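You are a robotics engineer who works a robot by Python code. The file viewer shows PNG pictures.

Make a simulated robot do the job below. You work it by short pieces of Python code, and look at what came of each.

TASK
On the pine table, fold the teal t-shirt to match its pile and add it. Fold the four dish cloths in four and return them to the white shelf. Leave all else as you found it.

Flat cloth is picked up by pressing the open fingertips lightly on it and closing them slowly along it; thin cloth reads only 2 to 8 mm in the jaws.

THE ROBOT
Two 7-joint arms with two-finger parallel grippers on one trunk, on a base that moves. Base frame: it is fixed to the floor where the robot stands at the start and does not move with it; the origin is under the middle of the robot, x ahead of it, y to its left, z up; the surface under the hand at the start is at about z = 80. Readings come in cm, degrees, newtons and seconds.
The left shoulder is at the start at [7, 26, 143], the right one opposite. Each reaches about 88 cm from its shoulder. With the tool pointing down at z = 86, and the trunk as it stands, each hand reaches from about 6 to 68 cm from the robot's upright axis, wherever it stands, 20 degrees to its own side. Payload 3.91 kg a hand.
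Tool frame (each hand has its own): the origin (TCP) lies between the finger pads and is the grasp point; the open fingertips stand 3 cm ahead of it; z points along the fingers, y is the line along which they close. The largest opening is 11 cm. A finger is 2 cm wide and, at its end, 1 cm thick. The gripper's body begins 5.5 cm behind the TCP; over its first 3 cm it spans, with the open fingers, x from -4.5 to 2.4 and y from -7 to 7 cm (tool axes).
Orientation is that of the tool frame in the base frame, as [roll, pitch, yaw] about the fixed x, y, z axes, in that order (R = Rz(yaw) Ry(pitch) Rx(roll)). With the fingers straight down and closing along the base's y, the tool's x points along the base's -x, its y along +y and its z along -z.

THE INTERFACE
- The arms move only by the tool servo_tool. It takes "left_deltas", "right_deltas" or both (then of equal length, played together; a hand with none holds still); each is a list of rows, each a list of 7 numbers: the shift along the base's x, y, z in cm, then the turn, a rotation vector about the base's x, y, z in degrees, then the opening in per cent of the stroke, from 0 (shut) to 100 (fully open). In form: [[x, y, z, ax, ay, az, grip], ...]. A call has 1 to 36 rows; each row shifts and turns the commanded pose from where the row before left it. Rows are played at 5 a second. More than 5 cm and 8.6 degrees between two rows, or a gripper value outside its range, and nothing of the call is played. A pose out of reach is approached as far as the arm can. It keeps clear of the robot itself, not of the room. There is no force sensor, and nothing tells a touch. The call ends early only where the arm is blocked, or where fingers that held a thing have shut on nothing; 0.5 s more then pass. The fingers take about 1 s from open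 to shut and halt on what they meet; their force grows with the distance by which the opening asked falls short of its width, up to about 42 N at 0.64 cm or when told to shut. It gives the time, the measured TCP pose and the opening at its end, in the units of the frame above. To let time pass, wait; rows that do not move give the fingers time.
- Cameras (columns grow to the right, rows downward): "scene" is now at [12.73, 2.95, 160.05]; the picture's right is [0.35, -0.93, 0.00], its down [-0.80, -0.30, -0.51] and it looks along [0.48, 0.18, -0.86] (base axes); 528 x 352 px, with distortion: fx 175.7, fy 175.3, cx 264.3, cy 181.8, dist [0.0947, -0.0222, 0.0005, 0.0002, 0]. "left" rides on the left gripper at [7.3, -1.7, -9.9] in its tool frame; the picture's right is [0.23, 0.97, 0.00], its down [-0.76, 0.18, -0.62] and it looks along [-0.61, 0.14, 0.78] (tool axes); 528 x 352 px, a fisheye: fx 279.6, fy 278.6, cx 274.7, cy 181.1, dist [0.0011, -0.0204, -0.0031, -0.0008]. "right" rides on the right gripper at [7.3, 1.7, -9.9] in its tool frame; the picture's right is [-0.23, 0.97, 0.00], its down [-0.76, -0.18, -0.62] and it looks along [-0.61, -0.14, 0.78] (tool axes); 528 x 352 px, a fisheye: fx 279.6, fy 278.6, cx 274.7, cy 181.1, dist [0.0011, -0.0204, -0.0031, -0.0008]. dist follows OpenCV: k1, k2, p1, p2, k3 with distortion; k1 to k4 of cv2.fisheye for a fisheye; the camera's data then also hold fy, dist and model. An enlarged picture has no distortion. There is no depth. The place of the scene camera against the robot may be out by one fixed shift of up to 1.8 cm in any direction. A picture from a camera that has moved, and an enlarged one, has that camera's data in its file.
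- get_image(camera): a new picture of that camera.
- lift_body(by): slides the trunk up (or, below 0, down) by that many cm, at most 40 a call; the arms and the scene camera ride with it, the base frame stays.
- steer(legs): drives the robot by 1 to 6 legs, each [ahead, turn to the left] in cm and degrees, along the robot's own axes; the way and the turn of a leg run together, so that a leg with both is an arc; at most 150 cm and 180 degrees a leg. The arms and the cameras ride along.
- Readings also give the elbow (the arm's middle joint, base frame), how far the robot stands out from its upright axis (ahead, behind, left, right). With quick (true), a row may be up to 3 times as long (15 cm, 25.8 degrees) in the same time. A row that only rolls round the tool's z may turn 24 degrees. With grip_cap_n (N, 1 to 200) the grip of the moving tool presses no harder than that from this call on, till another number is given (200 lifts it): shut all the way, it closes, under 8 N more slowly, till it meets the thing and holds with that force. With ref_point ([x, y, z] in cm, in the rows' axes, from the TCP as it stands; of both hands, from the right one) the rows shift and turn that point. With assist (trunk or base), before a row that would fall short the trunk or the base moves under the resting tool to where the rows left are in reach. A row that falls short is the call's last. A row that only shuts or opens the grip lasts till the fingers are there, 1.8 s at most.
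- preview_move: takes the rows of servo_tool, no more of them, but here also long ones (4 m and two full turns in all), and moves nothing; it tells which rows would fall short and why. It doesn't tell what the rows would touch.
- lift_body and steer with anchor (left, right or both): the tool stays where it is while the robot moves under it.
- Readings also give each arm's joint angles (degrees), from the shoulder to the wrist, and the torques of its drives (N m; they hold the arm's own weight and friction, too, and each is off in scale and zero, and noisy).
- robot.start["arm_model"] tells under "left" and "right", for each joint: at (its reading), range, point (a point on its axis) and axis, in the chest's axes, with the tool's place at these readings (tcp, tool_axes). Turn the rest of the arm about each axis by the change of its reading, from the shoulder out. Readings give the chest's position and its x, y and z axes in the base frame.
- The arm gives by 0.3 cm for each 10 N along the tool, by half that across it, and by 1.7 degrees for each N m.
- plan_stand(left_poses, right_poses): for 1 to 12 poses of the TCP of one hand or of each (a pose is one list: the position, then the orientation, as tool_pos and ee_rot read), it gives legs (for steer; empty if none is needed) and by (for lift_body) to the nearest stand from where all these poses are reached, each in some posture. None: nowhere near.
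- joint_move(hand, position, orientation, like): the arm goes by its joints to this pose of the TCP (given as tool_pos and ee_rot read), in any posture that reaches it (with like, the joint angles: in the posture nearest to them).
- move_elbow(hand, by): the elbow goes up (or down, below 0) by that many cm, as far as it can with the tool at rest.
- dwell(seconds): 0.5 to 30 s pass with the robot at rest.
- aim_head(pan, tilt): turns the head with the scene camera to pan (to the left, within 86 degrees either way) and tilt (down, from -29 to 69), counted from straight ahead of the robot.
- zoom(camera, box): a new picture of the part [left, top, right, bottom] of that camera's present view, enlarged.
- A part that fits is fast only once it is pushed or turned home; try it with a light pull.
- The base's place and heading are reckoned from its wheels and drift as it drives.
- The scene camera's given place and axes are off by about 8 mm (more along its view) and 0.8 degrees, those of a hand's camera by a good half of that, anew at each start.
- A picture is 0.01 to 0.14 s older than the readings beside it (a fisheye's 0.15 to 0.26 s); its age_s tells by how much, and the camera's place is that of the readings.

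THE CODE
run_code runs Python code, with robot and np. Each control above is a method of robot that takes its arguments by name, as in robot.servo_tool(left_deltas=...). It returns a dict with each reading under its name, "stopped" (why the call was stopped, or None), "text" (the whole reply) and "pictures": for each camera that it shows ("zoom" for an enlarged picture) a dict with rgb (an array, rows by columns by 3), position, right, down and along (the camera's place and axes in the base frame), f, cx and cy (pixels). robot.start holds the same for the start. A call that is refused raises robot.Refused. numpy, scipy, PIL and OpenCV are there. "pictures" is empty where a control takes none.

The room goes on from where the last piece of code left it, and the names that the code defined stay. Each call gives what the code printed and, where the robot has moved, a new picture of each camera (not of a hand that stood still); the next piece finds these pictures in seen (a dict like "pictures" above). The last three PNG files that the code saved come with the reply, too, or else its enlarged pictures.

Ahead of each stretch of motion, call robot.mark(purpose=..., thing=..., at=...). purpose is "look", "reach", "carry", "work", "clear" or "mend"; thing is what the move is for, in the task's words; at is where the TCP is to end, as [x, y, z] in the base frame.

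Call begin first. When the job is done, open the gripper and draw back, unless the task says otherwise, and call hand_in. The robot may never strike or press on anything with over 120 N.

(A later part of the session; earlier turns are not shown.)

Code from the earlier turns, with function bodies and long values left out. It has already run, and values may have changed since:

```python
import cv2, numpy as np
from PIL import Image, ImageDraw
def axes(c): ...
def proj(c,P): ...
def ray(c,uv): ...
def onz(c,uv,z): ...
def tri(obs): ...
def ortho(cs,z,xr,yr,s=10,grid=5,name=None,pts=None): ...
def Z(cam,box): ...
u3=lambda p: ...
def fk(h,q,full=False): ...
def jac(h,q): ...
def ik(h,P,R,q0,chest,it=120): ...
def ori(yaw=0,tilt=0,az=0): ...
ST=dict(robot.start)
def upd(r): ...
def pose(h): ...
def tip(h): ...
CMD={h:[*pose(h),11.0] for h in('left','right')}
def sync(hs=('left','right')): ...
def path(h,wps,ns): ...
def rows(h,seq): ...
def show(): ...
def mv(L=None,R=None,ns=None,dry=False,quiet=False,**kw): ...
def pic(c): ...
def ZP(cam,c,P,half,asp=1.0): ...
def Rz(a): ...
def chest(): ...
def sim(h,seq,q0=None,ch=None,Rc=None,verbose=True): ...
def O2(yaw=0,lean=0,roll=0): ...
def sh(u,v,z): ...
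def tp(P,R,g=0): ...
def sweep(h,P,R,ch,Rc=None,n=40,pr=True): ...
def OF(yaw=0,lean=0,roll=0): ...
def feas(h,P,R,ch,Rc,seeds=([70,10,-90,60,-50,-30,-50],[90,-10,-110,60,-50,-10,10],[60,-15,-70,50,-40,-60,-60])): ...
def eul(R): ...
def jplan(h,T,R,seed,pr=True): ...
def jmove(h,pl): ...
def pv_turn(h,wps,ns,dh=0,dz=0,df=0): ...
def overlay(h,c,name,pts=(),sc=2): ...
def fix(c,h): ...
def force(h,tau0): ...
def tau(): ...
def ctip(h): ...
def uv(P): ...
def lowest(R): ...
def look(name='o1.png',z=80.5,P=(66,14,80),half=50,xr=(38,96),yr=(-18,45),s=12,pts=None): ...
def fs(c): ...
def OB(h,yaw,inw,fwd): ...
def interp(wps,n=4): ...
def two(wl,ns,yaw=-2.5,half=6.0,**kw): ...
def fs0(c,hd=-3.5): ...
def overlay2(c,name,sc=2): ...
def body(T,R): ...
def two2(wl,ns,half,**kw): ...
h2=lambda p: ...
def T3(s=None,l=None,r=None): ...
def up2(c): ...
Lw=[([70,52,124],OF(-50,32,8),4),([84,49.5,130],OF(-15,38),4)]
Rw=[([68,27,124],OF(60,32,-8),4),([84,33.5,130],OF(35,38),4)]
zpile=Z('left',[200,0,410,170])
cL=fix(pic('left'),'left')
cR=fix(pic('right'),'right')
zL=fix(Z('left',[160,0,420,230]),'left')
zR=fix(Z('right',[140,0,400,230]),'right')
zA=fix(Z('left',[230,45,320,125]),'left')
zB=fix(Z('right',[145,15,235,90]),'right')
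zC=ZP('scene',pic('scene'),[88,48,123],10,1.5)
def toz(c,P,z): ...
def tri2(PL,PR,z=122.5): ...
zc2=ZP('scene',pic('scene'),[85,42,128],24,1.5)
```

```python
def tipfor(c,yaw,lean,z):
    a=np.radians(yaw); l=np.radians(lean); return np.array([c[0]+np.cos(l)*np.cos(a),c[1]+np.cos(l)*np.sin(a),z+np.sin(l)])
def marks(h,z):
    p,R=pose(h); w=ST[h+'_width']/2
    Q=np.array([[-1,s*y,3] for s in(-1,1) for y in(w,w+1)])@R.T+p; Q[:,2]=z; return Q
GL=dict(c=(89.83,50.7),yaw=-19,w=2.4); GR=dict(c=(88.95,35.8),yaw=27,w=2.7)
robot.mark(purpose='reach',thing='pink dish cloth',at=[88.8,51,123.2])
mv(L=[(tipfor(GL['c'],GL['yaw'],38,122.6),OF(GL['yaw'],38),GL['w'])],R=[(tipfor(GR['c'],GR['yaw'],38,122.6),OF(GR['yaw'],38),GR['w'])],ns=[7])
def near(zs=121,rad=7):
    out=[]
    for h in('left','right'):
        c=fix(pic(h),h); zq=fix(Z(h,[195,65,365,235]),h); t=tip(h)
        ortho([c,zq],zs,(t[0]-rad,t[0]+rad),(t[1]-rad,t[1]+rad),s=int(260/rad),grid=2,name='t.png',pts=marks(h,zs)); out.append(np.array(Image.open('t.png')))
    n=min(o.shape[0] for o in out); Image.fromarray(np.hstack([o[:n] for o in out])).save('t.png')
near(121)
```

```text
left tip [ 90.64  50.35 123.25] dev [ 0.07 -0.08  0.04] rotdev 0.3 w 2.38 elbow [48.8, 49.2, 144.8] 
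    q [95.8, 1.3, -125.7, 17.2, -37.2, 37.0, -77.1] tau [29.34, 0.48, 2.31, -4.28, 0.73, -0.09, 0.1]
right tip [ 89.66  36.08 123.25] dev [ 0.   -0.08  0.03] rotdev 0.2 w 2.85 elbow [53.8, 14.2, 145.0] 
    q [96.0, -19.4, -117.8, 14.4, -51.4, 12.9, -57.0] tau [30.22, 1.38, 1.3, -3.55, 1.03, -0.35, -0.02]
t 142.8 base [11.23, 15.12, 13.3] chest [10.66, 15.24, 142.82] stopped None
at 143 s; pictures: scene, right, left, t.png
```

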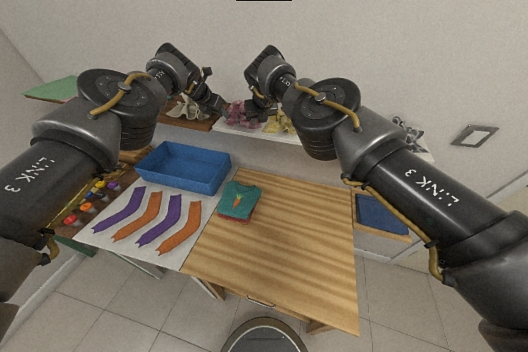

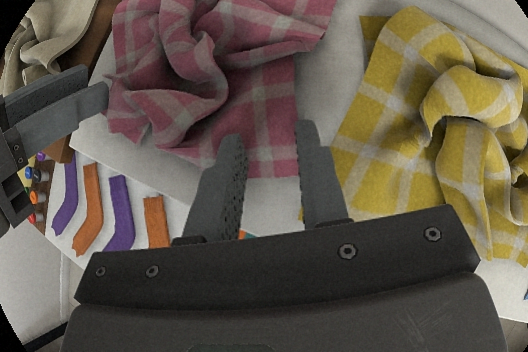

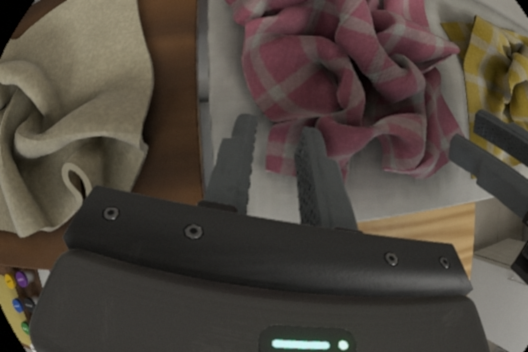

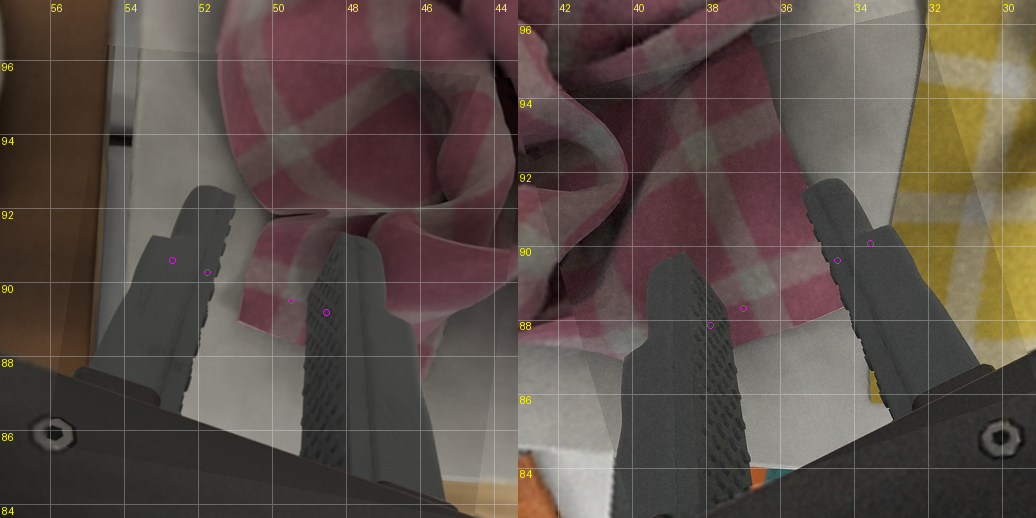

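```python
ZS=120.45
GL['c']=(89.9,50.85)
mv(L=[(tipfor(GL['c'],GL['yaw'],44,121.3),OF(GL['yaw'],44,-2),None),(tipfor(GL['c'],GL['yaw'],44,ZS-0.2),None,None)],
   R=[(tipfor(GR['c'],GR['yaw'],44,121.3),OF(GR['yaw'],44,1.5),None),(tipfor(GR['c'],GR['yaw'],44,ZS-0.2),None,None)],ns=[3,3])
near(120.7,5)
```

```text
left tip [ 90.52  50.57 121.77] dev [-0.08 -0.04  0.8 ] rotdev 0.7 w 2.38 elbow [47.2, 55.2, 144.1] 
    q [93.2, 11.3, -108.6, 32.3, -35.7, 20.9, -83.8] tau [19.93, -0.42, 1.52, -1.0, -0.63, 0.44, -0.08]
right tip [ 89.58  36.05 121.88] dev [-0.06 -0.09  0.89] rotdev 1.2 w 2.54 elbow [58.2, 6.7, 143.9] 
    q [92.0, -5.8, -96.5, 39.6, -47.8, -16.1, -61.2] tau [19.74, 0.47, 2.58, -0.32, -1.03, 0.43, 0.1]
t 144.4 base [11.23, 15.12, 13.3] chest [10.35, 15.17, 142.97] stopped None
at 144 s; pictures: scene, right, left, t.png
```

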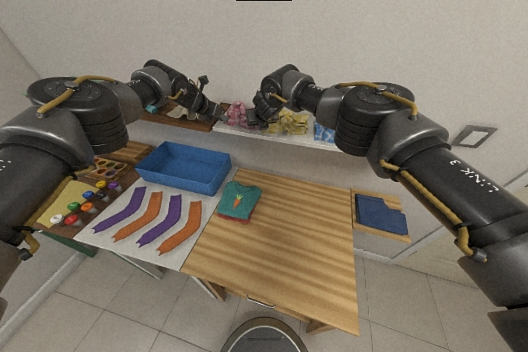

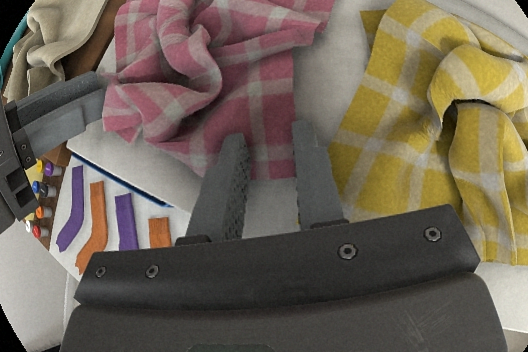

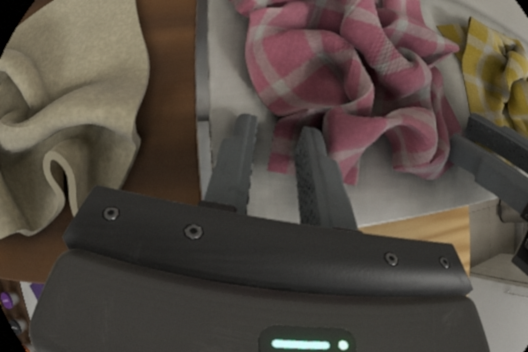

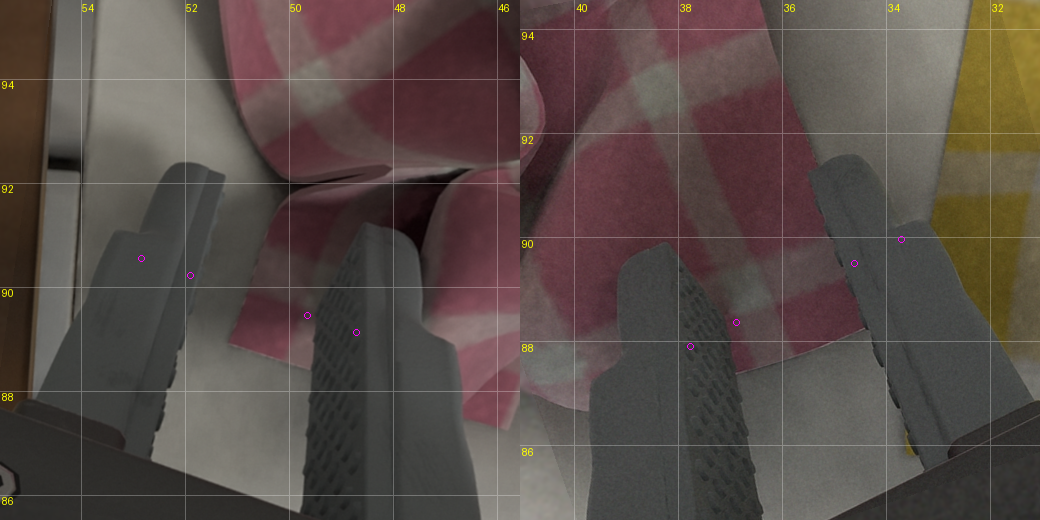

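```python
ZS=121.02
def ydir(yaw): return Rz(yaw)@np.array([0,1.,0])
cl=ctip('left')+[0,0,0.45]; cr=ctip('right')+[0,0,0.5]
mv(L=[(cl,None,2.05),(cl-1.0*ydir(GL['yaw']),None,0.4),(None,None,0)],R=[(cr,None,2.2),(cr+0.9*ydir(GR['yaw']),None,0.4),(None,None,0)],ns=[1,5,1])
zl8=Z('left',[195,65,365,235]); zr8=Z('right',[185,65,355,235])
```

```text
STOPPED stopped in row 6 (left hand): the held thing left the tool; the commanded pose is now the measured one t: 146.4
left_tool_pos: [88.41, 50.38, 123.98]
left_ee_rot: [177.2, -44.5, -17.1]
left_width: 0.38
left_joint angles: [93.9, 12.5, -107.3, 36.9, -36.6, 17.5, -82.7]
left_joint torques: [28.07, 0.05, 3.48, -2.24, 0.57, 0.15, 0.1]
left_elbow: [46.9, 55.9, 144.6]
right_tool_pos: [87.43, 35.77, 124.0]
right_ee_rot: [-178.0, -44.8, 25.4]
right_width: 0.35
right_joint angles: [92.2, -6.7, -96.2, 39.1, -48.6, -16.2, -60.7]
right_joint torques: [29.76, 0.86, 5.2, -1.59, 0.97, -0.13, -0.02]
right_elbow: [57.9, 7.3, 144.1]
left joints allow a turn about the tool's z of: [120.0, -320.0]
right joints allow a turn about the tool's z of: [300.0, -150.0]
trunk travel left (down, up): [-93.9, 0.1]
robot x, y, heading: [11.23, 15.12, 13.3]
stands out: [87.0, 28.0, 39.0, 32.0]
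chest position: [10.63, 15.26, 142.92]
chest axes: [[0.9736, 0.2284, 0.0001], [-0.2284, 0.9736, -0.0001], [-0.0002, 0.0, 1.0]]
head pan, tilt: [0.0, 47.9]
stopped in row 6 (left hand): the held thing left the tool; the commanded pose is now the measured one
left tip [ 90.37  49.62 121.84] dev [0. 0. 0.] rotdev 0.0 w 0.38 elbow [46.9, 55.9, 144.6] 
    q [93.9, 12.5, -107.3, 36.9, -36.6, 17.5, -82.7] tau [28.07, 0.05, 3.48, -2.24, 0.57, 0.15, 0.1]
right tip [ 89.29  36.77 121.87] dev [0. 0. 0.] rotdev 0.0 w 0.35 elbow [57.9, 7.3, 144.1] 
    q [92.2, -6.7, -96.2, 39.1, -48.6, -16.2, -60.7] tau [29.76, 0.86, 5.2, -1.59, 0.97, -0.13, -0.02]
t 146.4 base [11.23, 15.12, 13.3] chest [10.63, 15.26, 142.92] stopped stopped in row 6 (left hand): the held thing left the tool; the commanded pose is now the measured one
at 146 s; pictures: scene, right, left, 323_zoom.png, 324_zoom.png
```

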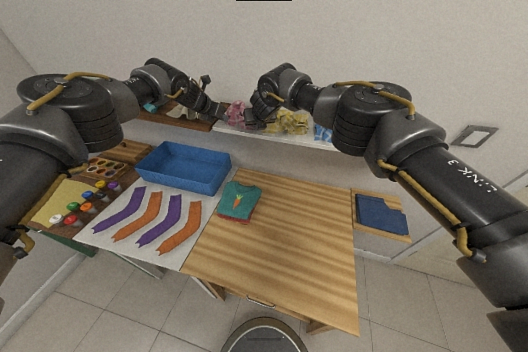

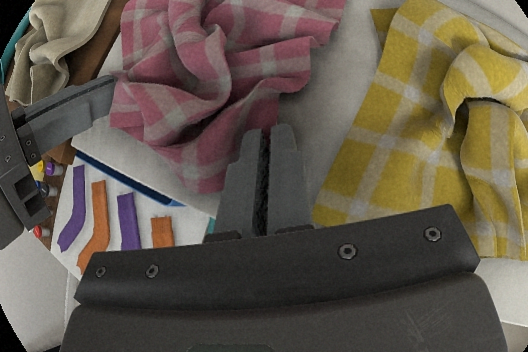

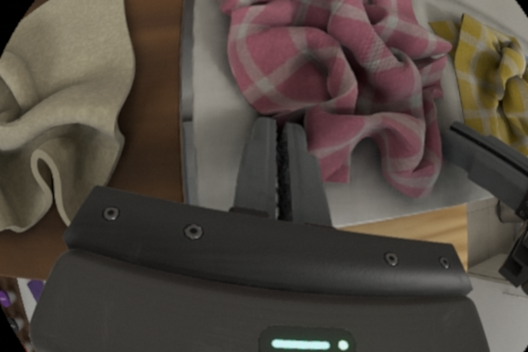

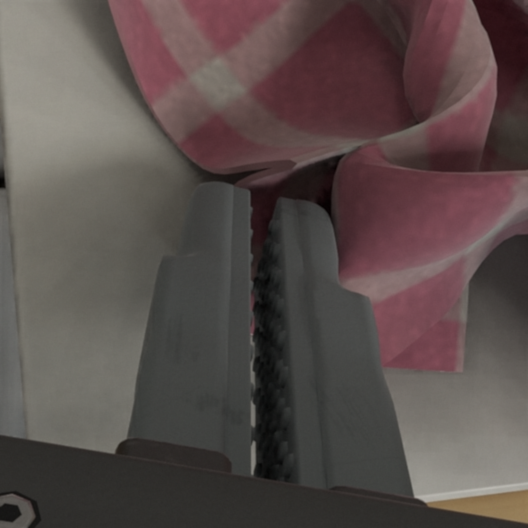

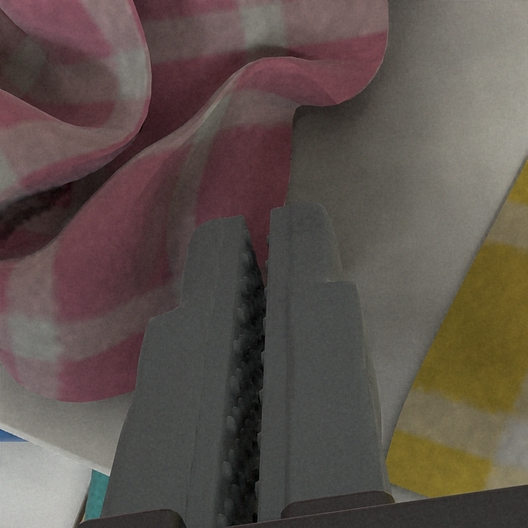

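```python
CMD['left'][2]=0.4; CMD['right'][2]=0.4
mv(L=[(None,None,0)],R=[(None,None,0)],ns=[1])
zl8=Z('left',[235,95,325,185]); zr8=Z('right',[220,100,310,190]); zc=ZP('scene',pic('scene'),[89,43,123],16,1.5)
```

```text
left tip [ 90.32  49.61 121.83] dev [-0.05 -0.01 -0.01] rotdev 0.0 w 0.0 elbow [46.8, 56.0, 144.6] 
    q [93.8, 12.6, -107.2, 37.2, -36.5, 17.3, -82.7] tau [27.46, 0.72, 3.73, -2.02, 0.62, 0.07, 0.07]
right tip [ 89.34  36.75 121.88] dev [ 0.04 -0.02  0.  ] rotdev 0.1 w 0.0 elbow [57.9, 7.4, 144.0] 
    q [92.2, -6.8, -96.3, 38.9, -48.4, -16.2, -60.7] tau [28.43, 0.37, 4.96, -1.29, 0.97, -0.24, 0.04]
t 147.2 base [11.23, 15.12, 13.3] chest [10.62, 15.23, 142.94] stopped None
at 147 s; pictures: scene, right, left, 328_zoom.png, 329_zoom.png, 331_zoom.png
```

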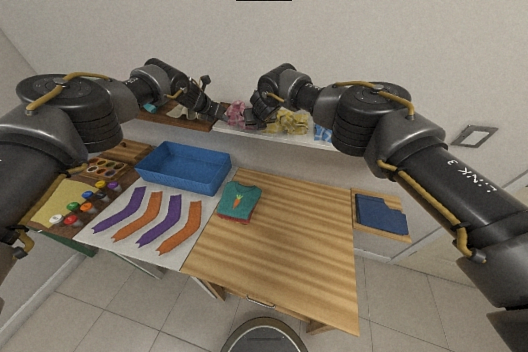

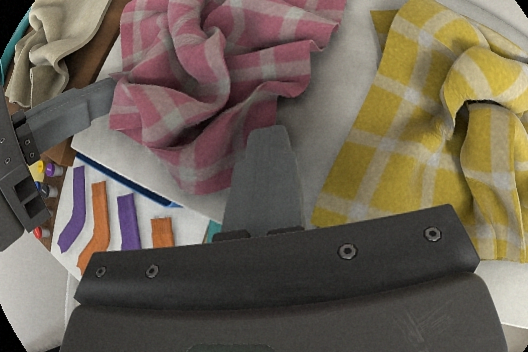

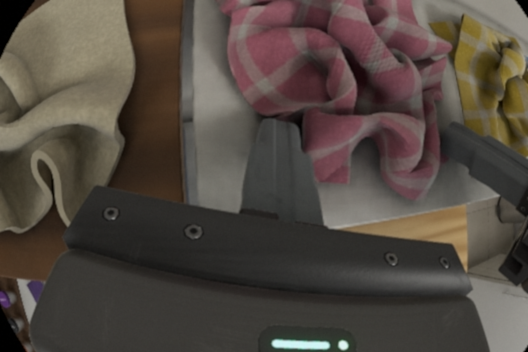

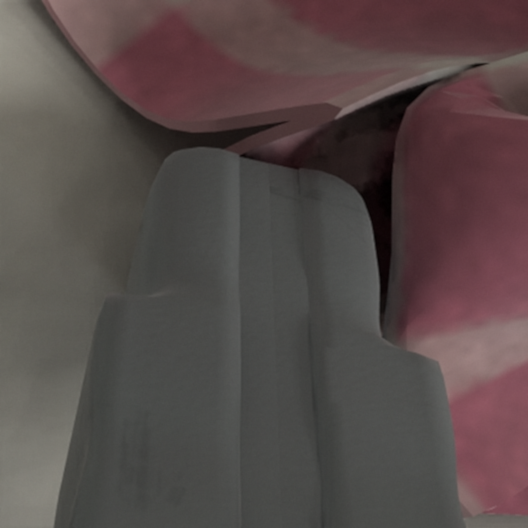

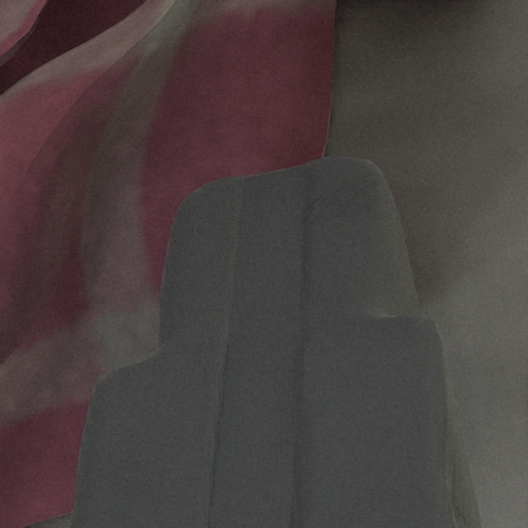

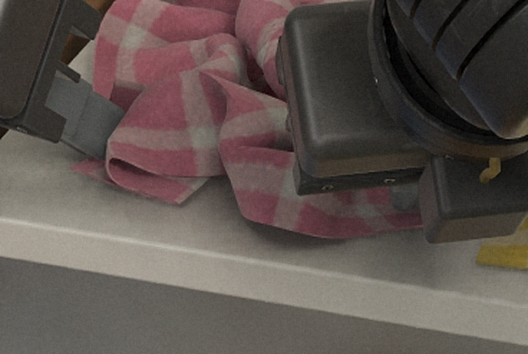

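```python
robot.mark(purpose='mend',thing='pink dish cloth',at=[86.5,52.5,124])
cl=ctip('left'); cr=ctip('right')
mv(L=[(cl+[0,-0.3,-0.45],OF(-19,44,1.5),None),(cl+[-1.9,2.9,-0.45],None,None),(cl+[-1.9,2.9,1.2],None,None),(cl+[-2.2,1.5,3.0],OF(-19,44,0),5.4)],
   R=[(cr+[0,0,-0.4],OF(27,44,0),None),(None,None,None),(cr+[0,0,1.2],None,None),(cr+[-0.5,0.5,3.0],None,5.4)],ns=[2,6,2,4])
near(121.3,8)
```

```text
left tip [ 88.21  51.15 124.71] dev [ 0.05  0.02 -0.12] rotdev 0.3 w 5.36 elbow [45.0, 59.5, 147.2] 
    q [97.9, 18.6, -106.0, 48.7, -40.0, 12.0, -81.6] tau [29.21, 0.29, 5.07, -2.22, 0.97, -0.12, 0.05]
right tip [ 88.82  37.31 124.83] dev [ 0.03  0.04 -0.04] rotdev 0.1 w 5.39 elbow [57.1, 8.7, 146.1] 
    q [95.3, -9.1, -95.5, 36.1, -52.7, -14.5, -61.1] tau [31.02, 1.63, 5.0, -1.42, 1.18, -0.31, -0.02]
t 150.5 base [11.23, 15.12, 13.3] chest [10.66, 15.27, 142.94] stopped None
at 151 s; pictures: scene, right, left, t.png
```

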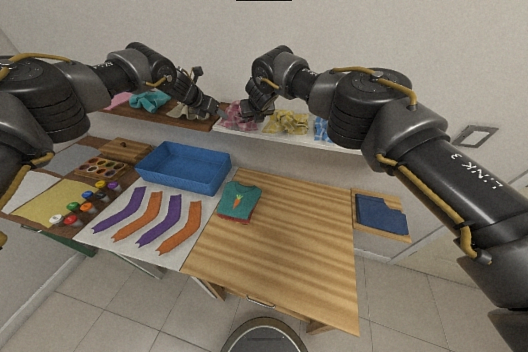

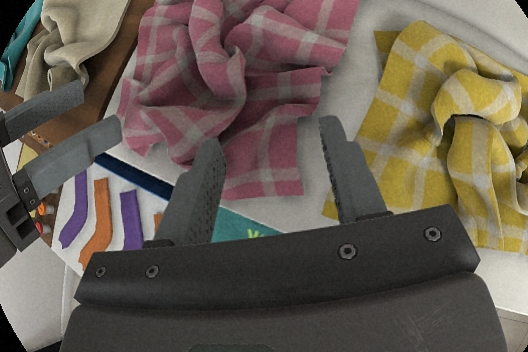

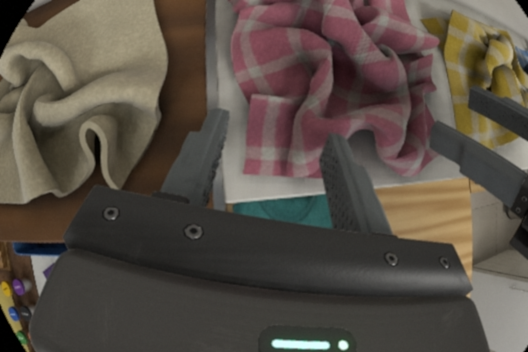

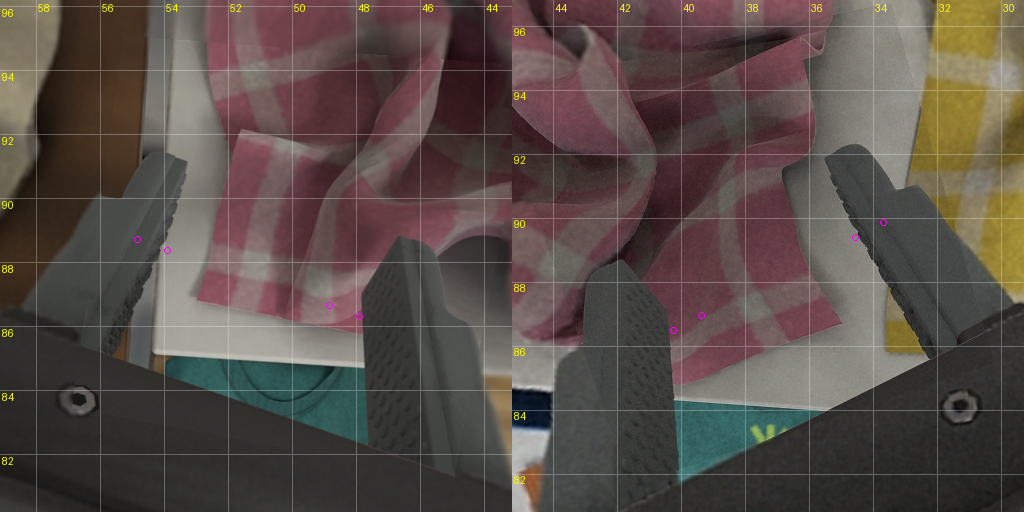

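```python
zA=fix(Z('left',[230,80,360,200]),'left'); zB=fix(Z('right',[105,70,215,180]),'right'); zC=ZP('scene',pic('scene'),[88,47,123],12,1.5)
```

```text
at 151 s; pictures: 340_zoom.png, 341_zoom.png, 343_zoom.png
```

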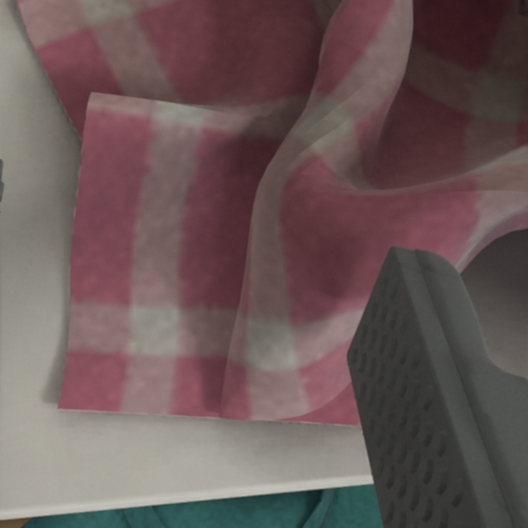

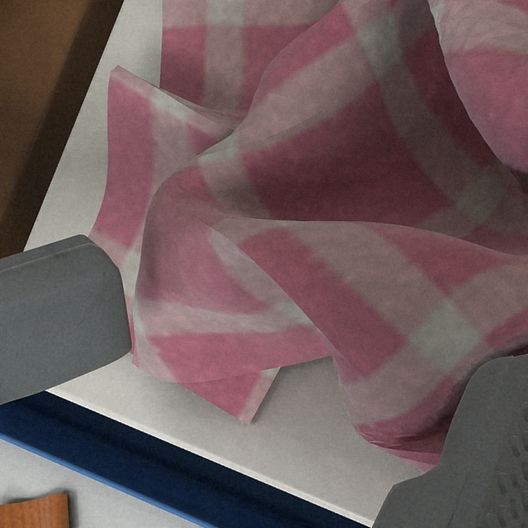

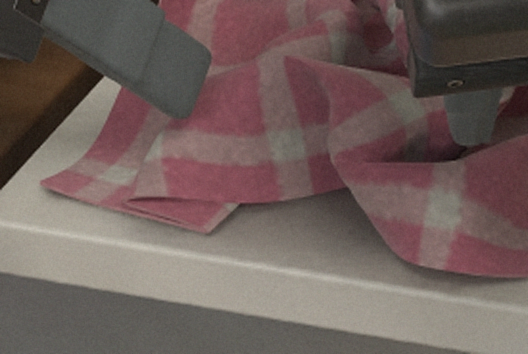

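```python
def nup(R):
    n=R[:,1]; return n if n[2]>0 else -n
def byE(E,R,w): return (np.array(E,float)-w/2*nup(R),R,w)
def Eof(h):
    p,R=pose(h); return tip(h)+ST[h+'_width']/2*nup(R)
def Emarks(h,z):
    p,R=pose(h); Q=np.array([Eof(h)+s*R[:,0] for s in(-1,0,1)]); Q[:,2]=z; return Q
RLc=OB('left',-18,0,55); RRc=OB('right',20,0,55)
EL=np.array([89.2,51.3,ZS]); ER=np.array([88.6,37.3,ZS])
robot.mark(purpose='mend',thing='pink dish cloth',at=[84.5,53,122])
Lw=[([82,53,127],OF(-19,47,0)@Rz(22),5.6),byE([81,54,127.5],RLc,7.5),byE([85.5,52.6,124],RLc,7.5),byE(EL+[0,0,2.2],RLc,7.5)]
Rw=[([82,35,127],OF(25,47,0)@Rz(-22),5.6),byE([80.5,34,127.5],RRc,7.5),byE([85,36,124],RRc,7.5),byE(ER+[0,0,2.2],RRc,7.5)]
sq=mv(L=Lw,R=Rw,ns=[4,9,3,3],dry=True)
def shelfclear(seq):
    out=[]
    for P,R,g in seq:
        F=np.array([[x,s*(g/2+y),z] for x in(-1,1) for s in(-1,1) for y in(0,1.3) for z in(3,1.5,0,-2,-4)]+[[x,y,z] for x in(-4.5,2.4) for y in np.linspace(-7,7,8) for z in(-5.5,-8.5)])@R.T+P
        dx=(82.0+0.057*F[:,1])-F[:,0]; dz=np.maximum(F[:,2]-121.0,118.3-F[:,2])
        out.append(np.where((dx>0)&(dz>0),np.hypot(dx,dz),np.maximum(dx,dz)).min())
    return np.array(out).round(1)
for h in sq: print(h,shelfclear(sq[h]))
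```

```text
rows 19 max step 2.5 cm 7.5 deg every row is in reach
left [3.7 4.8 5.9 6.5 6.9 7.2 7.5 7.7 7.8 7.9 7.8 7.7 7.5 6.2 4.1 3.  2.2 1.4 0.9]
right [3.7 4.5 5.5 6.1 6.5 6.8 7.  7.2 7.4 7.4 7.4 7.2 7.  5.9 4.  2.7 1.6 1.1 0.4]
at 151 s; pictures: scene
```

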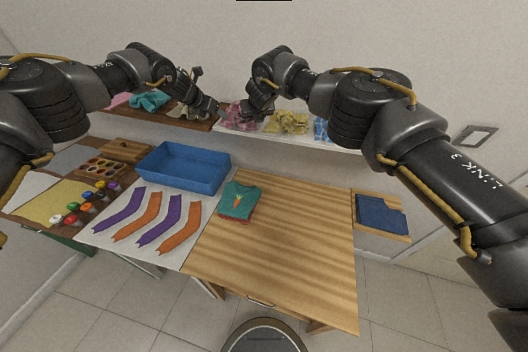

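```python
Lw=[([83,52.5,126.5],OF(-19,47,0)@Rz(22),6),byE([82,54,127],RLc,9),byE([86,52.5,124],RLc,9),byE(EL+[0,0,2.0],RLc,9)]
Rw=[([83,35.5,126.5],OF(25,47,0)@Rz(-22),6),byE([81.5,34.5,127],RRc,9),byE([85.5,36.2,124],RRc,9),byE(ER+[0,0,2.0],RRc,9)]
sq=mv(L=Lw,R=Rw,ns=[4,9,3,3],dry=True)
for h in sq: print(h,shelfclear(sq[h]).min())
mv(L=Lw,R=Rw,ns=[4,9,3,3])
def nearE(zs=121.2,rad=7,name='t.png'):
    out=[]
    for h in('left','right'):
        c=fix(pic(h),h); t=Eof(h); zq=fix(ZP(h,c,[t[0],t[1],zs],90),h)
        ortho([c,zq],zs,(t[0]-rad,t[0]+rad),(t[1]-rad,t[1]+rad),s=int(260/rad),grid=2,name=name,pts=Emarks(h,zs)); out.append(np.array(Image.open(name)))
    n=min(o.shape[0] for o in out); Image.fromarray(np.hstack([o[:n] for o in out])).save(name)
nearE()
```

```text
rows 19 max step 2.2 cm 7.5 deg every row is in reach
left 2.0
right 2.0
left tip [ 86.74  52.11 119.18] dev [-0.01 -0.01 -0.14] rotdev 0.4 w 8.96 elbow [42.5, 64.0, 145.5] 
    q [96.9, 25.8, -125.0, 66.0, -9.5, 1.1, -158.5] tau [27.76, -0.16, 5.47, -2.72, 1.13, -0.26, 0.12]
right tip [ 86.18  36.39 119.25] dev [ 0.   -0.02 -0.07] rotdev 0.2 w 8.99 elbow [57.5, 7.6, 147.1] 
    q [99.1, -8.1, -123.9, 61.5, -40.6, -26.6, -114.2] tau [29.23, 1.4, 5.54, -3.44, 0.77, -0.47, 0.02]
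t 155.0 base [11.23, 15.12, 13.3] chest [10.61, 15.28, 142.99] stopped None
at 155 s; pictures: scene, right, left, t.png
```

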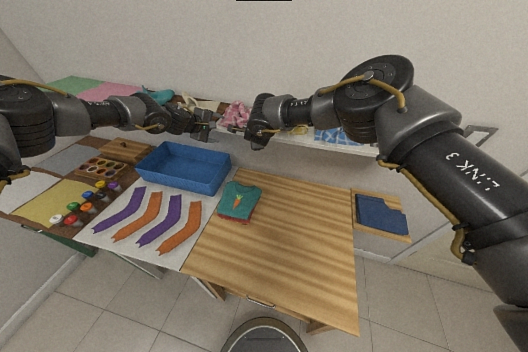

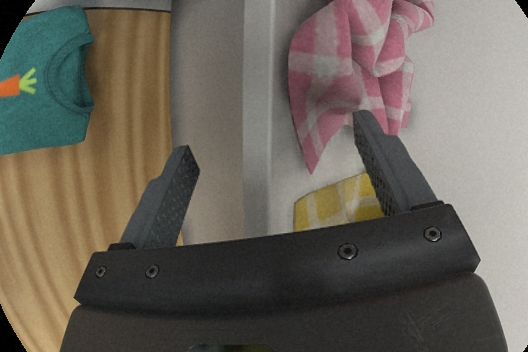

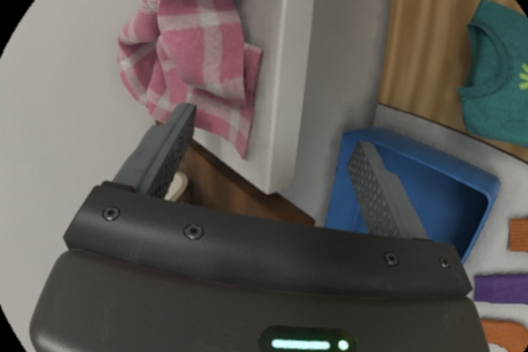

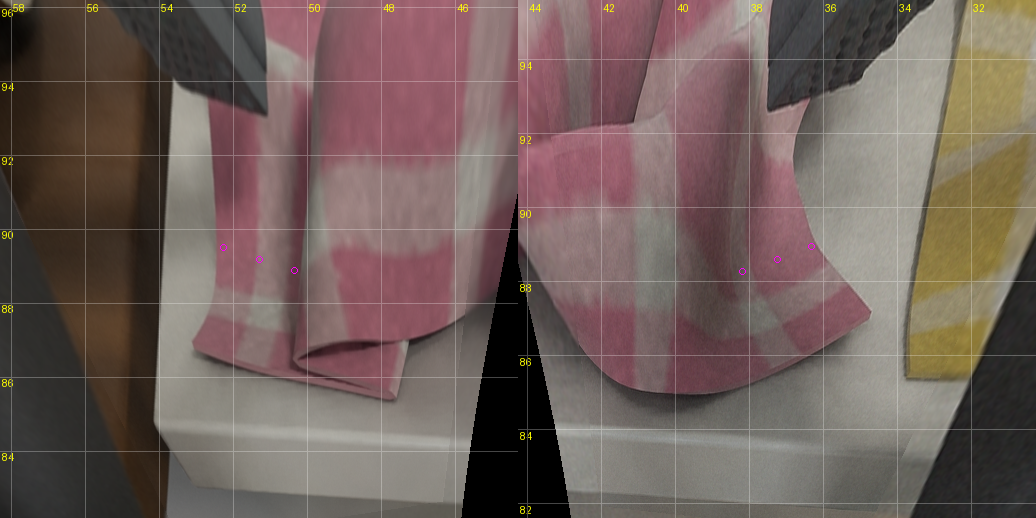

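```python
EL=np.array([89.1,51.75,ZS]); ER=np.array([88.6,37.3,ZS]); pz=np.array([0,0,-0.25])
robot.mark(purpose='reach',thing='pink dish cloth',at=[81.5,53,121])
mv(L=[byE(EL+pz,RLc,9),byE(EL+pz,RLc,9),byE([85.1,52.2,ZS-0.25],RLc,5.5)],R=[byE(ER+pz,RRc,9),byE(ER+pz,RRc,9),byE([84.3,36.9,ZS-0.25],RRc,5.5)],ns=[3,1,7])
print(Eof('left'),Eof('right')); nearE(121.2,6)
```

```text
left tip [ 83.67  52.72 118.82] dev [0.05 0.03 0.27] rotdev 0.8 w 5.57 elbow [40.4, 66.7, 145.8] 
    q [97.7, 30.9, -125.5, 75.0, -7.6, -3.7, -160.1] tau [22.19, -1.03, 4.33, -1.81, 0.16, 0.41, 0.1]
right tip [ 82.94  36.31 118.81] dev [ 0.08 -0.04  0.24] rotdev 1.2 w 5.63 elbow [57.9, 6.9, 146.9] 
    q [98.2, -6.7, -119.7, 69.4, -45.3, -35.1, -111.3] tau [22.55, 0.94, 4.4, -1.34, -0.06, 0.63, -0.08]
t 158.2 base [11.23, 15.12, 13.3] chest [10.54, 15.19, 143.06] stopped None
[ 85.16  52.24 121.13] [ 84.42  36.84 121.14]
at 158 s; pictures: scene, right, left, t.png
```

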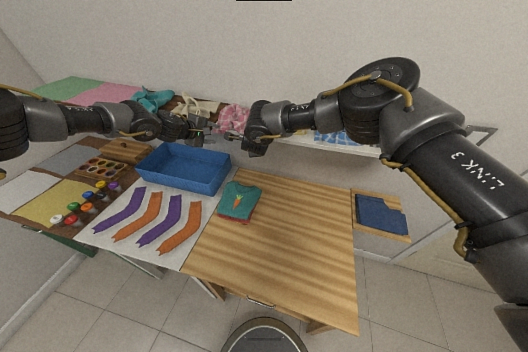

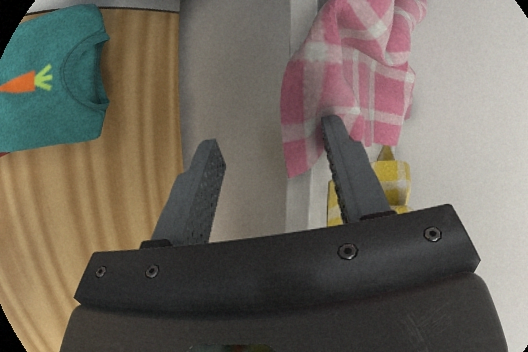

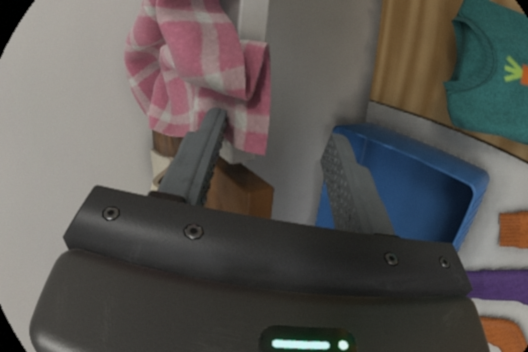

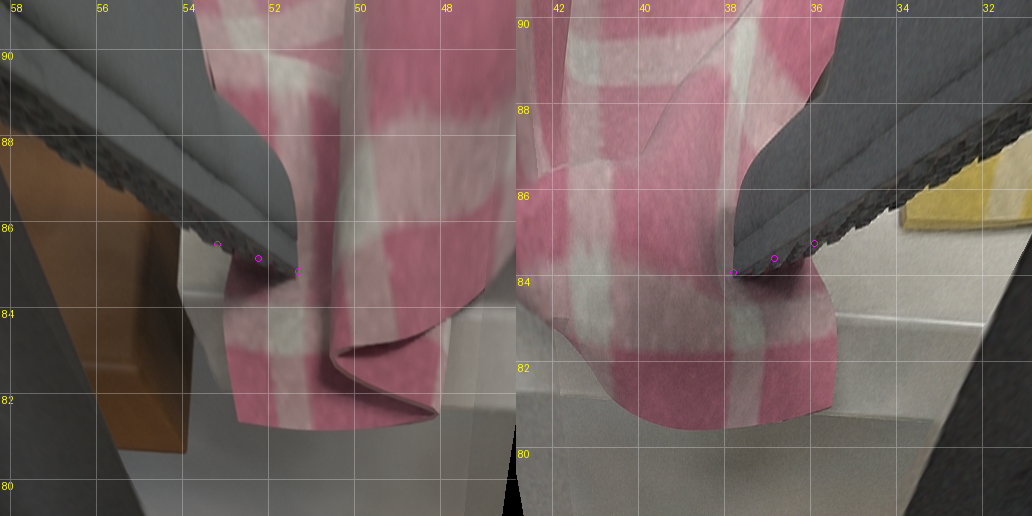

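```python
mv(L=[byE([84.3,52.3,ZS-0.15],RLc,3.6),byE([84.0,52.3,ZS+0.15],RLc,1.6),byE([83.95,52.3,ZS+0.2],RLc,0),(None,None,0)],
   R=[byE([83.4,36.7,ZS-0.15],RRc,3.6),byE([83.05,36.65,ZS+0.15],RRc,1.6),byE([83.0,36.65,ZS+0.2],RRc,0),(None,None,0)],ns=[2,2,2,1])
zl8=Z('left',[195,55,365,225]); zr8=Z('right',[185,55,355,225])
```

```text
left tip [ 84.01  52.37 121.07] dev [ 0.06  0.05 -0.15] rotdev 0.4 w 0.0 elbow [40.4, 66.4, 147.5] 
    q [100.4, 30.5, -124.9, 75.6, -11.0, -2.9, -158.3] tau [24.99, 0.09, 6.19, -2.8, 1.11, -0.19, 0.07]
right tip [ 83.1   36.68 121.06] dev [ 0.1   0.03 -0.15] rotdev 0.1 w 0.22 elbow [57.8, 6.7, 148.5] 
    q [100.5, -6.5, -117.9, 69.3, -47.3, -32.1, -111.6] tau [29.18, 2.65, 6.23, -2.77, 0.7, -0.69, -0.01]
t 160.1 base [11.23, 15.12, 13.3] chest [10.67, 15.29, 143.07] stopped None
at 160 s; pictures: scene, right, left, 363_zoom.png, 364_zoom.png
```

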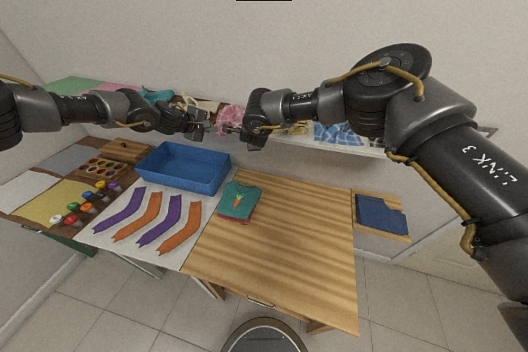

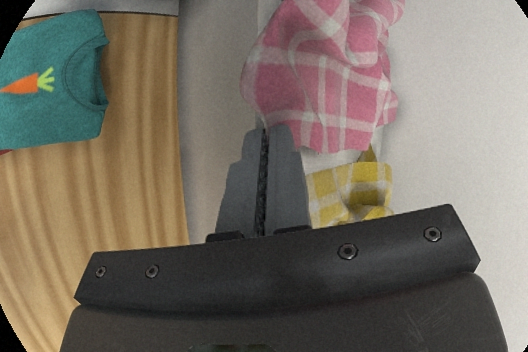

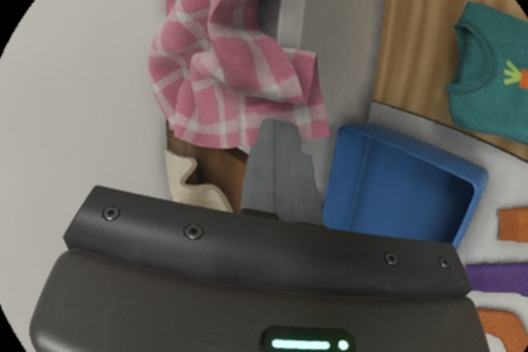

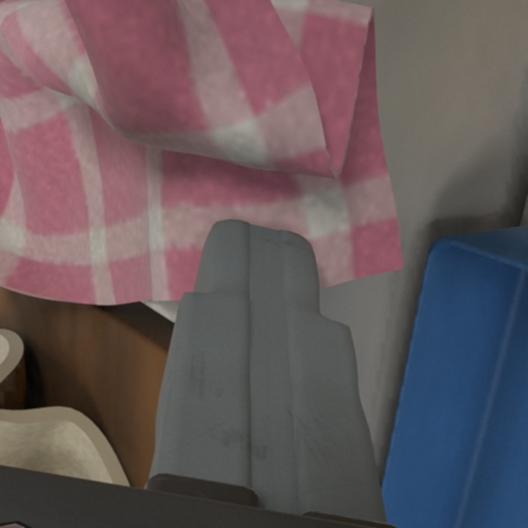

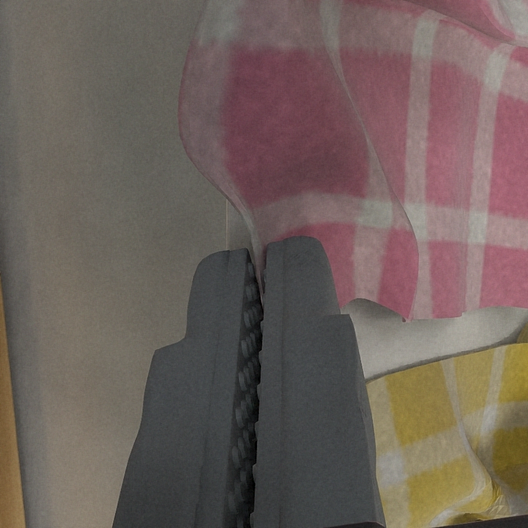

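```python
zC=ZP('scene',pic('scene'),[84,48,121],14,1.5); zD=Z('right',[200,0,330,90])
c=fix(zl8,'left'); d=ray(c,[[402,267],[372,8]]); print(c['position'],d)
for k in range(2):
    for t in (13,14,15,16,17): print(k,c['position']+t*d[k])
```

```text
[ 72.68  48.5  130.02] [[ 0.63  0.24 -0.74]
 [ 0.7  -0.05 -0.71]]
0 [ 80.92  51.6  120.46]
0 [ 81.56  51.84 119.72]
0 [ 82.19  52.08 118.99]
0 [ 82.83  52.32 118.25]
0 [ 83.46  52.56 117.52]
1 [ 81.84  47.87 120.82]
1 [ 82.55  47.82 120.11]
1 [ 83.25  47.77 119.41]
1 [ 83.96  47.72 118.7 ]
1 [ 84.66  47.67 117.99]
at 160 s; pictures: 367_zoom.png, 368_zoom.png
```

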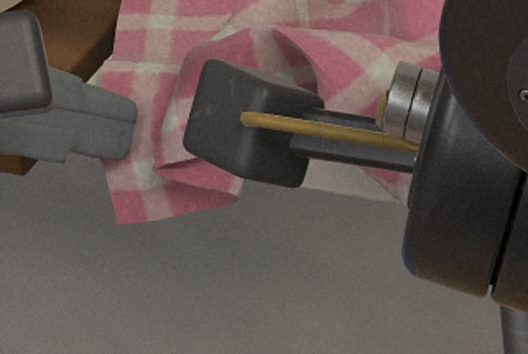

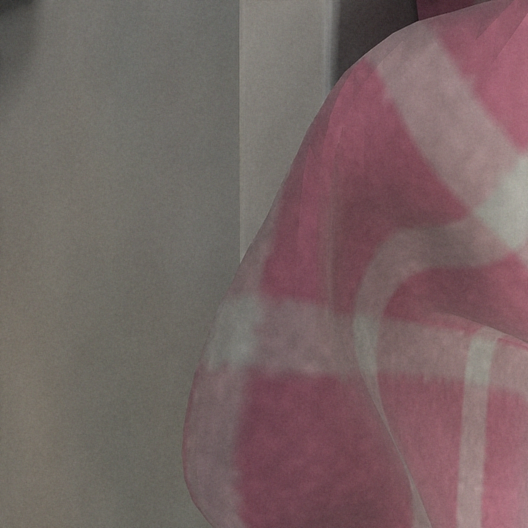

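```python
print('corner',tri([(c,(402,267)),(fs(zC),(116,224))]))
print('B',tri([(c,(372,8)),(fs(zC),(239,201))]))
print('loop',tri([(c,(333,178)),(fs(zC),(157,168))]))
print('stripe x',tri([(c,(325,205)),(fs(zC),(148,183))]))
```

```text
corner (array([ 83.37,  52.58, 117.55]), [0.07, 0.07])
B (array([ 83.15,  47.81, 119.36]), [0.11, 0.11])
loop (array([ 83.07,  50.53, 120.13]), [0.0, 0.0])
stripe x (array([ 84.11,  51.38, 119.  ]), [0.22, 0.22])
at 160 s; pictures: none, as the robot has not moved
```

```python
def byF(F,R,w): return (np.array(F,float)+w/2*nup(R),R,w)
Rs=OB('left',-12,0,103)
robot.mark(purpose='mend',thing='pink dish cloth',at=[80.5,52.7,120.5])
Lw=[([81.3,53,121.5],OB('left',-16,0,66),1.5),byF([80.8,52.8,116.9],Rs,6),byF([84.2,52.0,117.0],Rs,6),byF([84.15,52.0,117.8],Rs,5.5),byF([83.5,52.1,118.6],Rs,5),byF([83.3,52.15,119.7],Rs,4),byF([83.4,52.15,120.8],Rs,3)]
sq=mv(L=Lw,ns=[3,6,3,2,2,2,2],dry=True); print(shelfclear(sq['left']))
mv(L=Lw,ns=[3,6,3,2,2,2,2])
zl8=Z('left',[195,55,365,225]); zC=ZP('scene',pic('scene'),[84,48,121],14,1.5)
```

```text
rows 20 max step 1.7 cm 6.2 deg left hand would fall short: row 8, 9 (row 8: joint 3, 7 at its end (1 is at the shoulder); short by 0.6 cm and 6.0 degrees; another posture of the arm reaches the last pose; with assist the robot looks for a place from which the rows are in reach)
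[1.9 2.8 3.4 3.8 4.1 4.5 4.5 4.5 4.3 3.5 2.  1.4 1.1 0.8 1.  1.3 1.2 1.2 1.2 1.1]
Traceback (most recent call last):
  File "code77", line 7, in <module>
    mv(L=Lw,ns=[3,6,3,2,2,2,2])
    ~~^^^^^^^^^^^^^^^^^^^^^^^^^
  File "code10", line 39, in mv
    if 'fall short' in pv and 'would fall short' in pv and not kw.pop('force',False): raise RuntimeError(pv)
                                                                                      ^^^^^^^^^^^^^^^^^^^^^^
RuntimeError: left hand would fall short: row 8, 9 (row 8: joint 3, 7 at its end (1 is at the shoulder); short by 0.6 cm and 6.0 degrees; another posture of the arm reaches the last pose; with assist the robot looks for a place from which the rows are in reach)
at 160 s; pictures: scene
```

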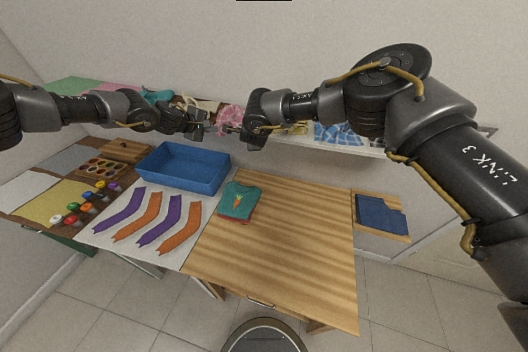

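```python
def scoop(Rs): return [([81.3,53,121.5],OB('left',-16,0,66),1.5),byF([80.8,52.8,116.9],Rs,6),byF([84.2,52.0,116.9],Rs,6),byF([84.15,52.0,117.8],Rs,5.5),byF([83.5,52.1,118.6],Rs,5),byF([83.3,52.15,119.7],Rs,4),byF([83.4,52.15,120.8],Rs,3)]
for fw in (103,95):
  for a in (-15,15):
    Rs=OB('left',-12,0,fw)@Rz(a); print(fw,a,'x axis',Rs[:,0]); mv(L=scoop(Rs),ns=[3,6,3,2,2,2,2],dry=True)
```

```text
103 -15 x axis [-0.26 -0.93  0.25]
rows 20 max step 1.7 cm 6.7 deg every row is in reach
103 15 x axis [-0.14 -0.96 -0.25]
rows 20 max step 1.7 cm 6.6 deg left hand would fall short: row 6, 7, 8, 9 (row 6: joint 3, 7 at its end (1 is at the shoulder); short by 0.4 cm and 3.0 degrees; another posture of the arm reaches the last pose; with assist the robot looks for a place from which the rows are in reach)
95 -15 x axis [-0.22 -0.94  0.26]
rows 20 max step 1.7 cm 5.5 deg every row is in reach
95 15 x axis [-0.18 -0.95 -0.26]
rows 20 max step 1.7 cm 5.4 deg left hand would fall short: row 7, 8, 9 (row 7: joint 3, 7 at its end (1 is at the shoulder); short by 0.8 cm and 6.0 degrees; another posture of the arm reaches the last pose; with assist the robot looks for a place from which the rows are in reach)
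at 160 s; pictures: scene
```

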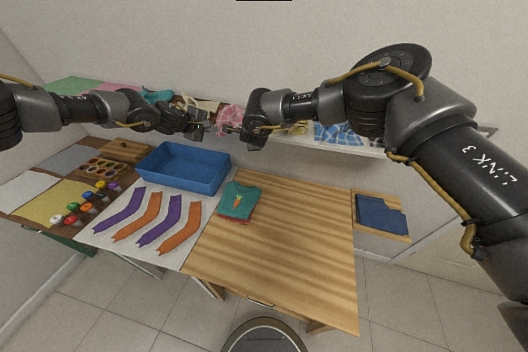

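```python
Rs=OB('left',-12,0,103)@Rz(-15)
mv(L=scoop(Rs),ns=[3,6,3,2,2,2,2])
zl8=Z('left',[195,55,365,225]); zC=ZP('scene',pic('scene'),[84,48,121],14,1.5)
```

```text
left tip [ 83.24  52.69 122.  ] dev [ 0.07  0.07 -0.2 ] rotdev 0.5 w 3.01 elbow [38.5, 65.8, 130.7] 
    q [71.2, 30.5, -118.4, 66.8, 54.4, -14.5, -169.6] tau [24.74, 2.65, 5.69, -0.7, 1.39, 0.27, 0.1]
right tip [ 83.12  36.65 121.05] dev [ 0.12  0.   -0.16] rotdev 0.1 w 0.22 elbow [57.8, 6.7, 148.4] 
    q [100.6, -6.4, -117.9, 69.3, -47.3, -32.1, -111.6] tau [28.31, 2.14, 6.54, -2.7, 0.67, -0.58, -0.01]
t 164.5 base [11.23, 15.12, 13.3] chest [10.69, 15.26, 142.99] stopped None
at 164 s; pictures: scene, left, 379_zoom.png, 381_zoom.png
```

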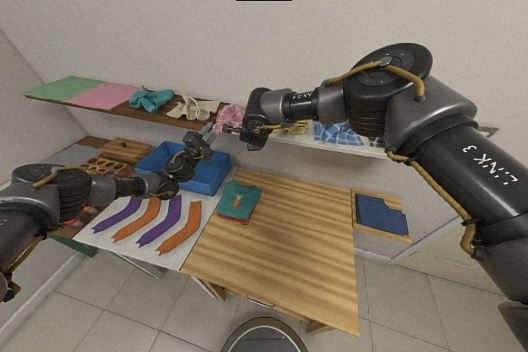

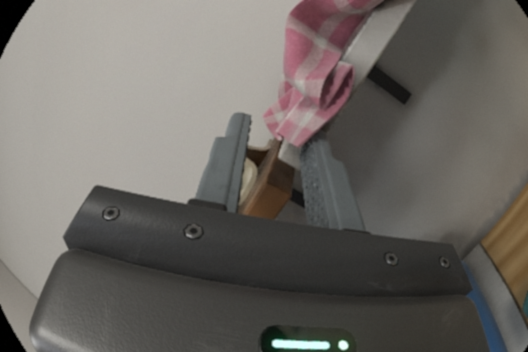

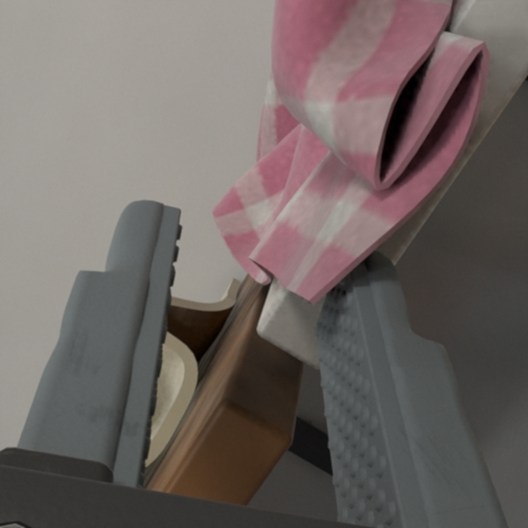

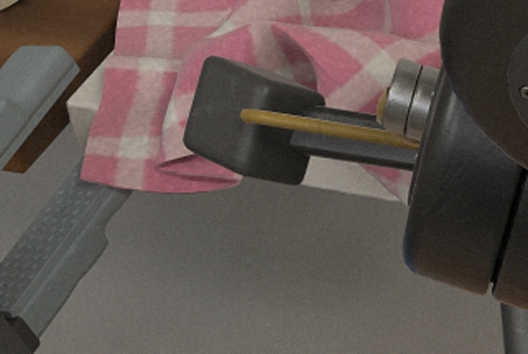

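```python
c=fix(zl8,'left'); p,R=pose('left')
for nm,a,b in(('corner',(312,300),(80,180)),('edge hinge',(252,258),(103,68)),('B',(485,45),(243,180))):
    X,e=tri([(c,a),(fs(zC),b)]); print(nm,X,e,'tool',R.T@(X-p))
```

```text
corner [ 80.39  51.82 121.13] [0.07, 0.07] tool [1.3  0.64 0.26]
edge hinge [ 85.22  52.9  122.1 ] [0.02, 0.02] tool [-0.67  0.15  4.88]
B [ 82.44  47.34 120.64] [0.19, 0.19] tool [4.86 2.74 3.  ]
at 164 s; pictures: none, as the robot has not moved
```

```python
Rs2=OB('left',-4,0,98)@Rz(-17)
mv(L=[byF([83.5,51.5,120.5],Rs,3),byF([83.6,51.4,120.8],Rs2,2.2),byF([83.6,51.4,121.0],Rs2,0),(None,None,0)],ns=[2,2,3,1])
zl8=Z('left',[195,55,365,225])
```

```text
left tip [ 83.65  51.51 120.92] dev [ 0.05  0.1  -0.08] rotdev 0.2 w 0.19 elbow [39.4, 65.1, 131.3] 
    q [72.6, 28.9, -118.7, 72.7, 51.2, -28.0, -172.4] tau [22.72, 1.23, 4.98, -0.68, 1.07, 0.3, 0.11]
right tip [ 83.08  36.63 121.08] dev [ 0.08 -0.02 -0.14] rotdev 0.1 w 0.22 elbow [57.8, 6.7, 148.4] 
    q [100.6, -6.4, -117.9, 69.3, -47.3, -32.1, -111.6] tau [28.11, 2.45, 6.52, -3.01, 0.65, -0.6, -0.05]
t 166.3 base [11.23, 15.12, 13.3] chest [10.64, 15.24, 142.99] stopped None
at 166 s; pictures: scene, left, 385_zoom.png
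```

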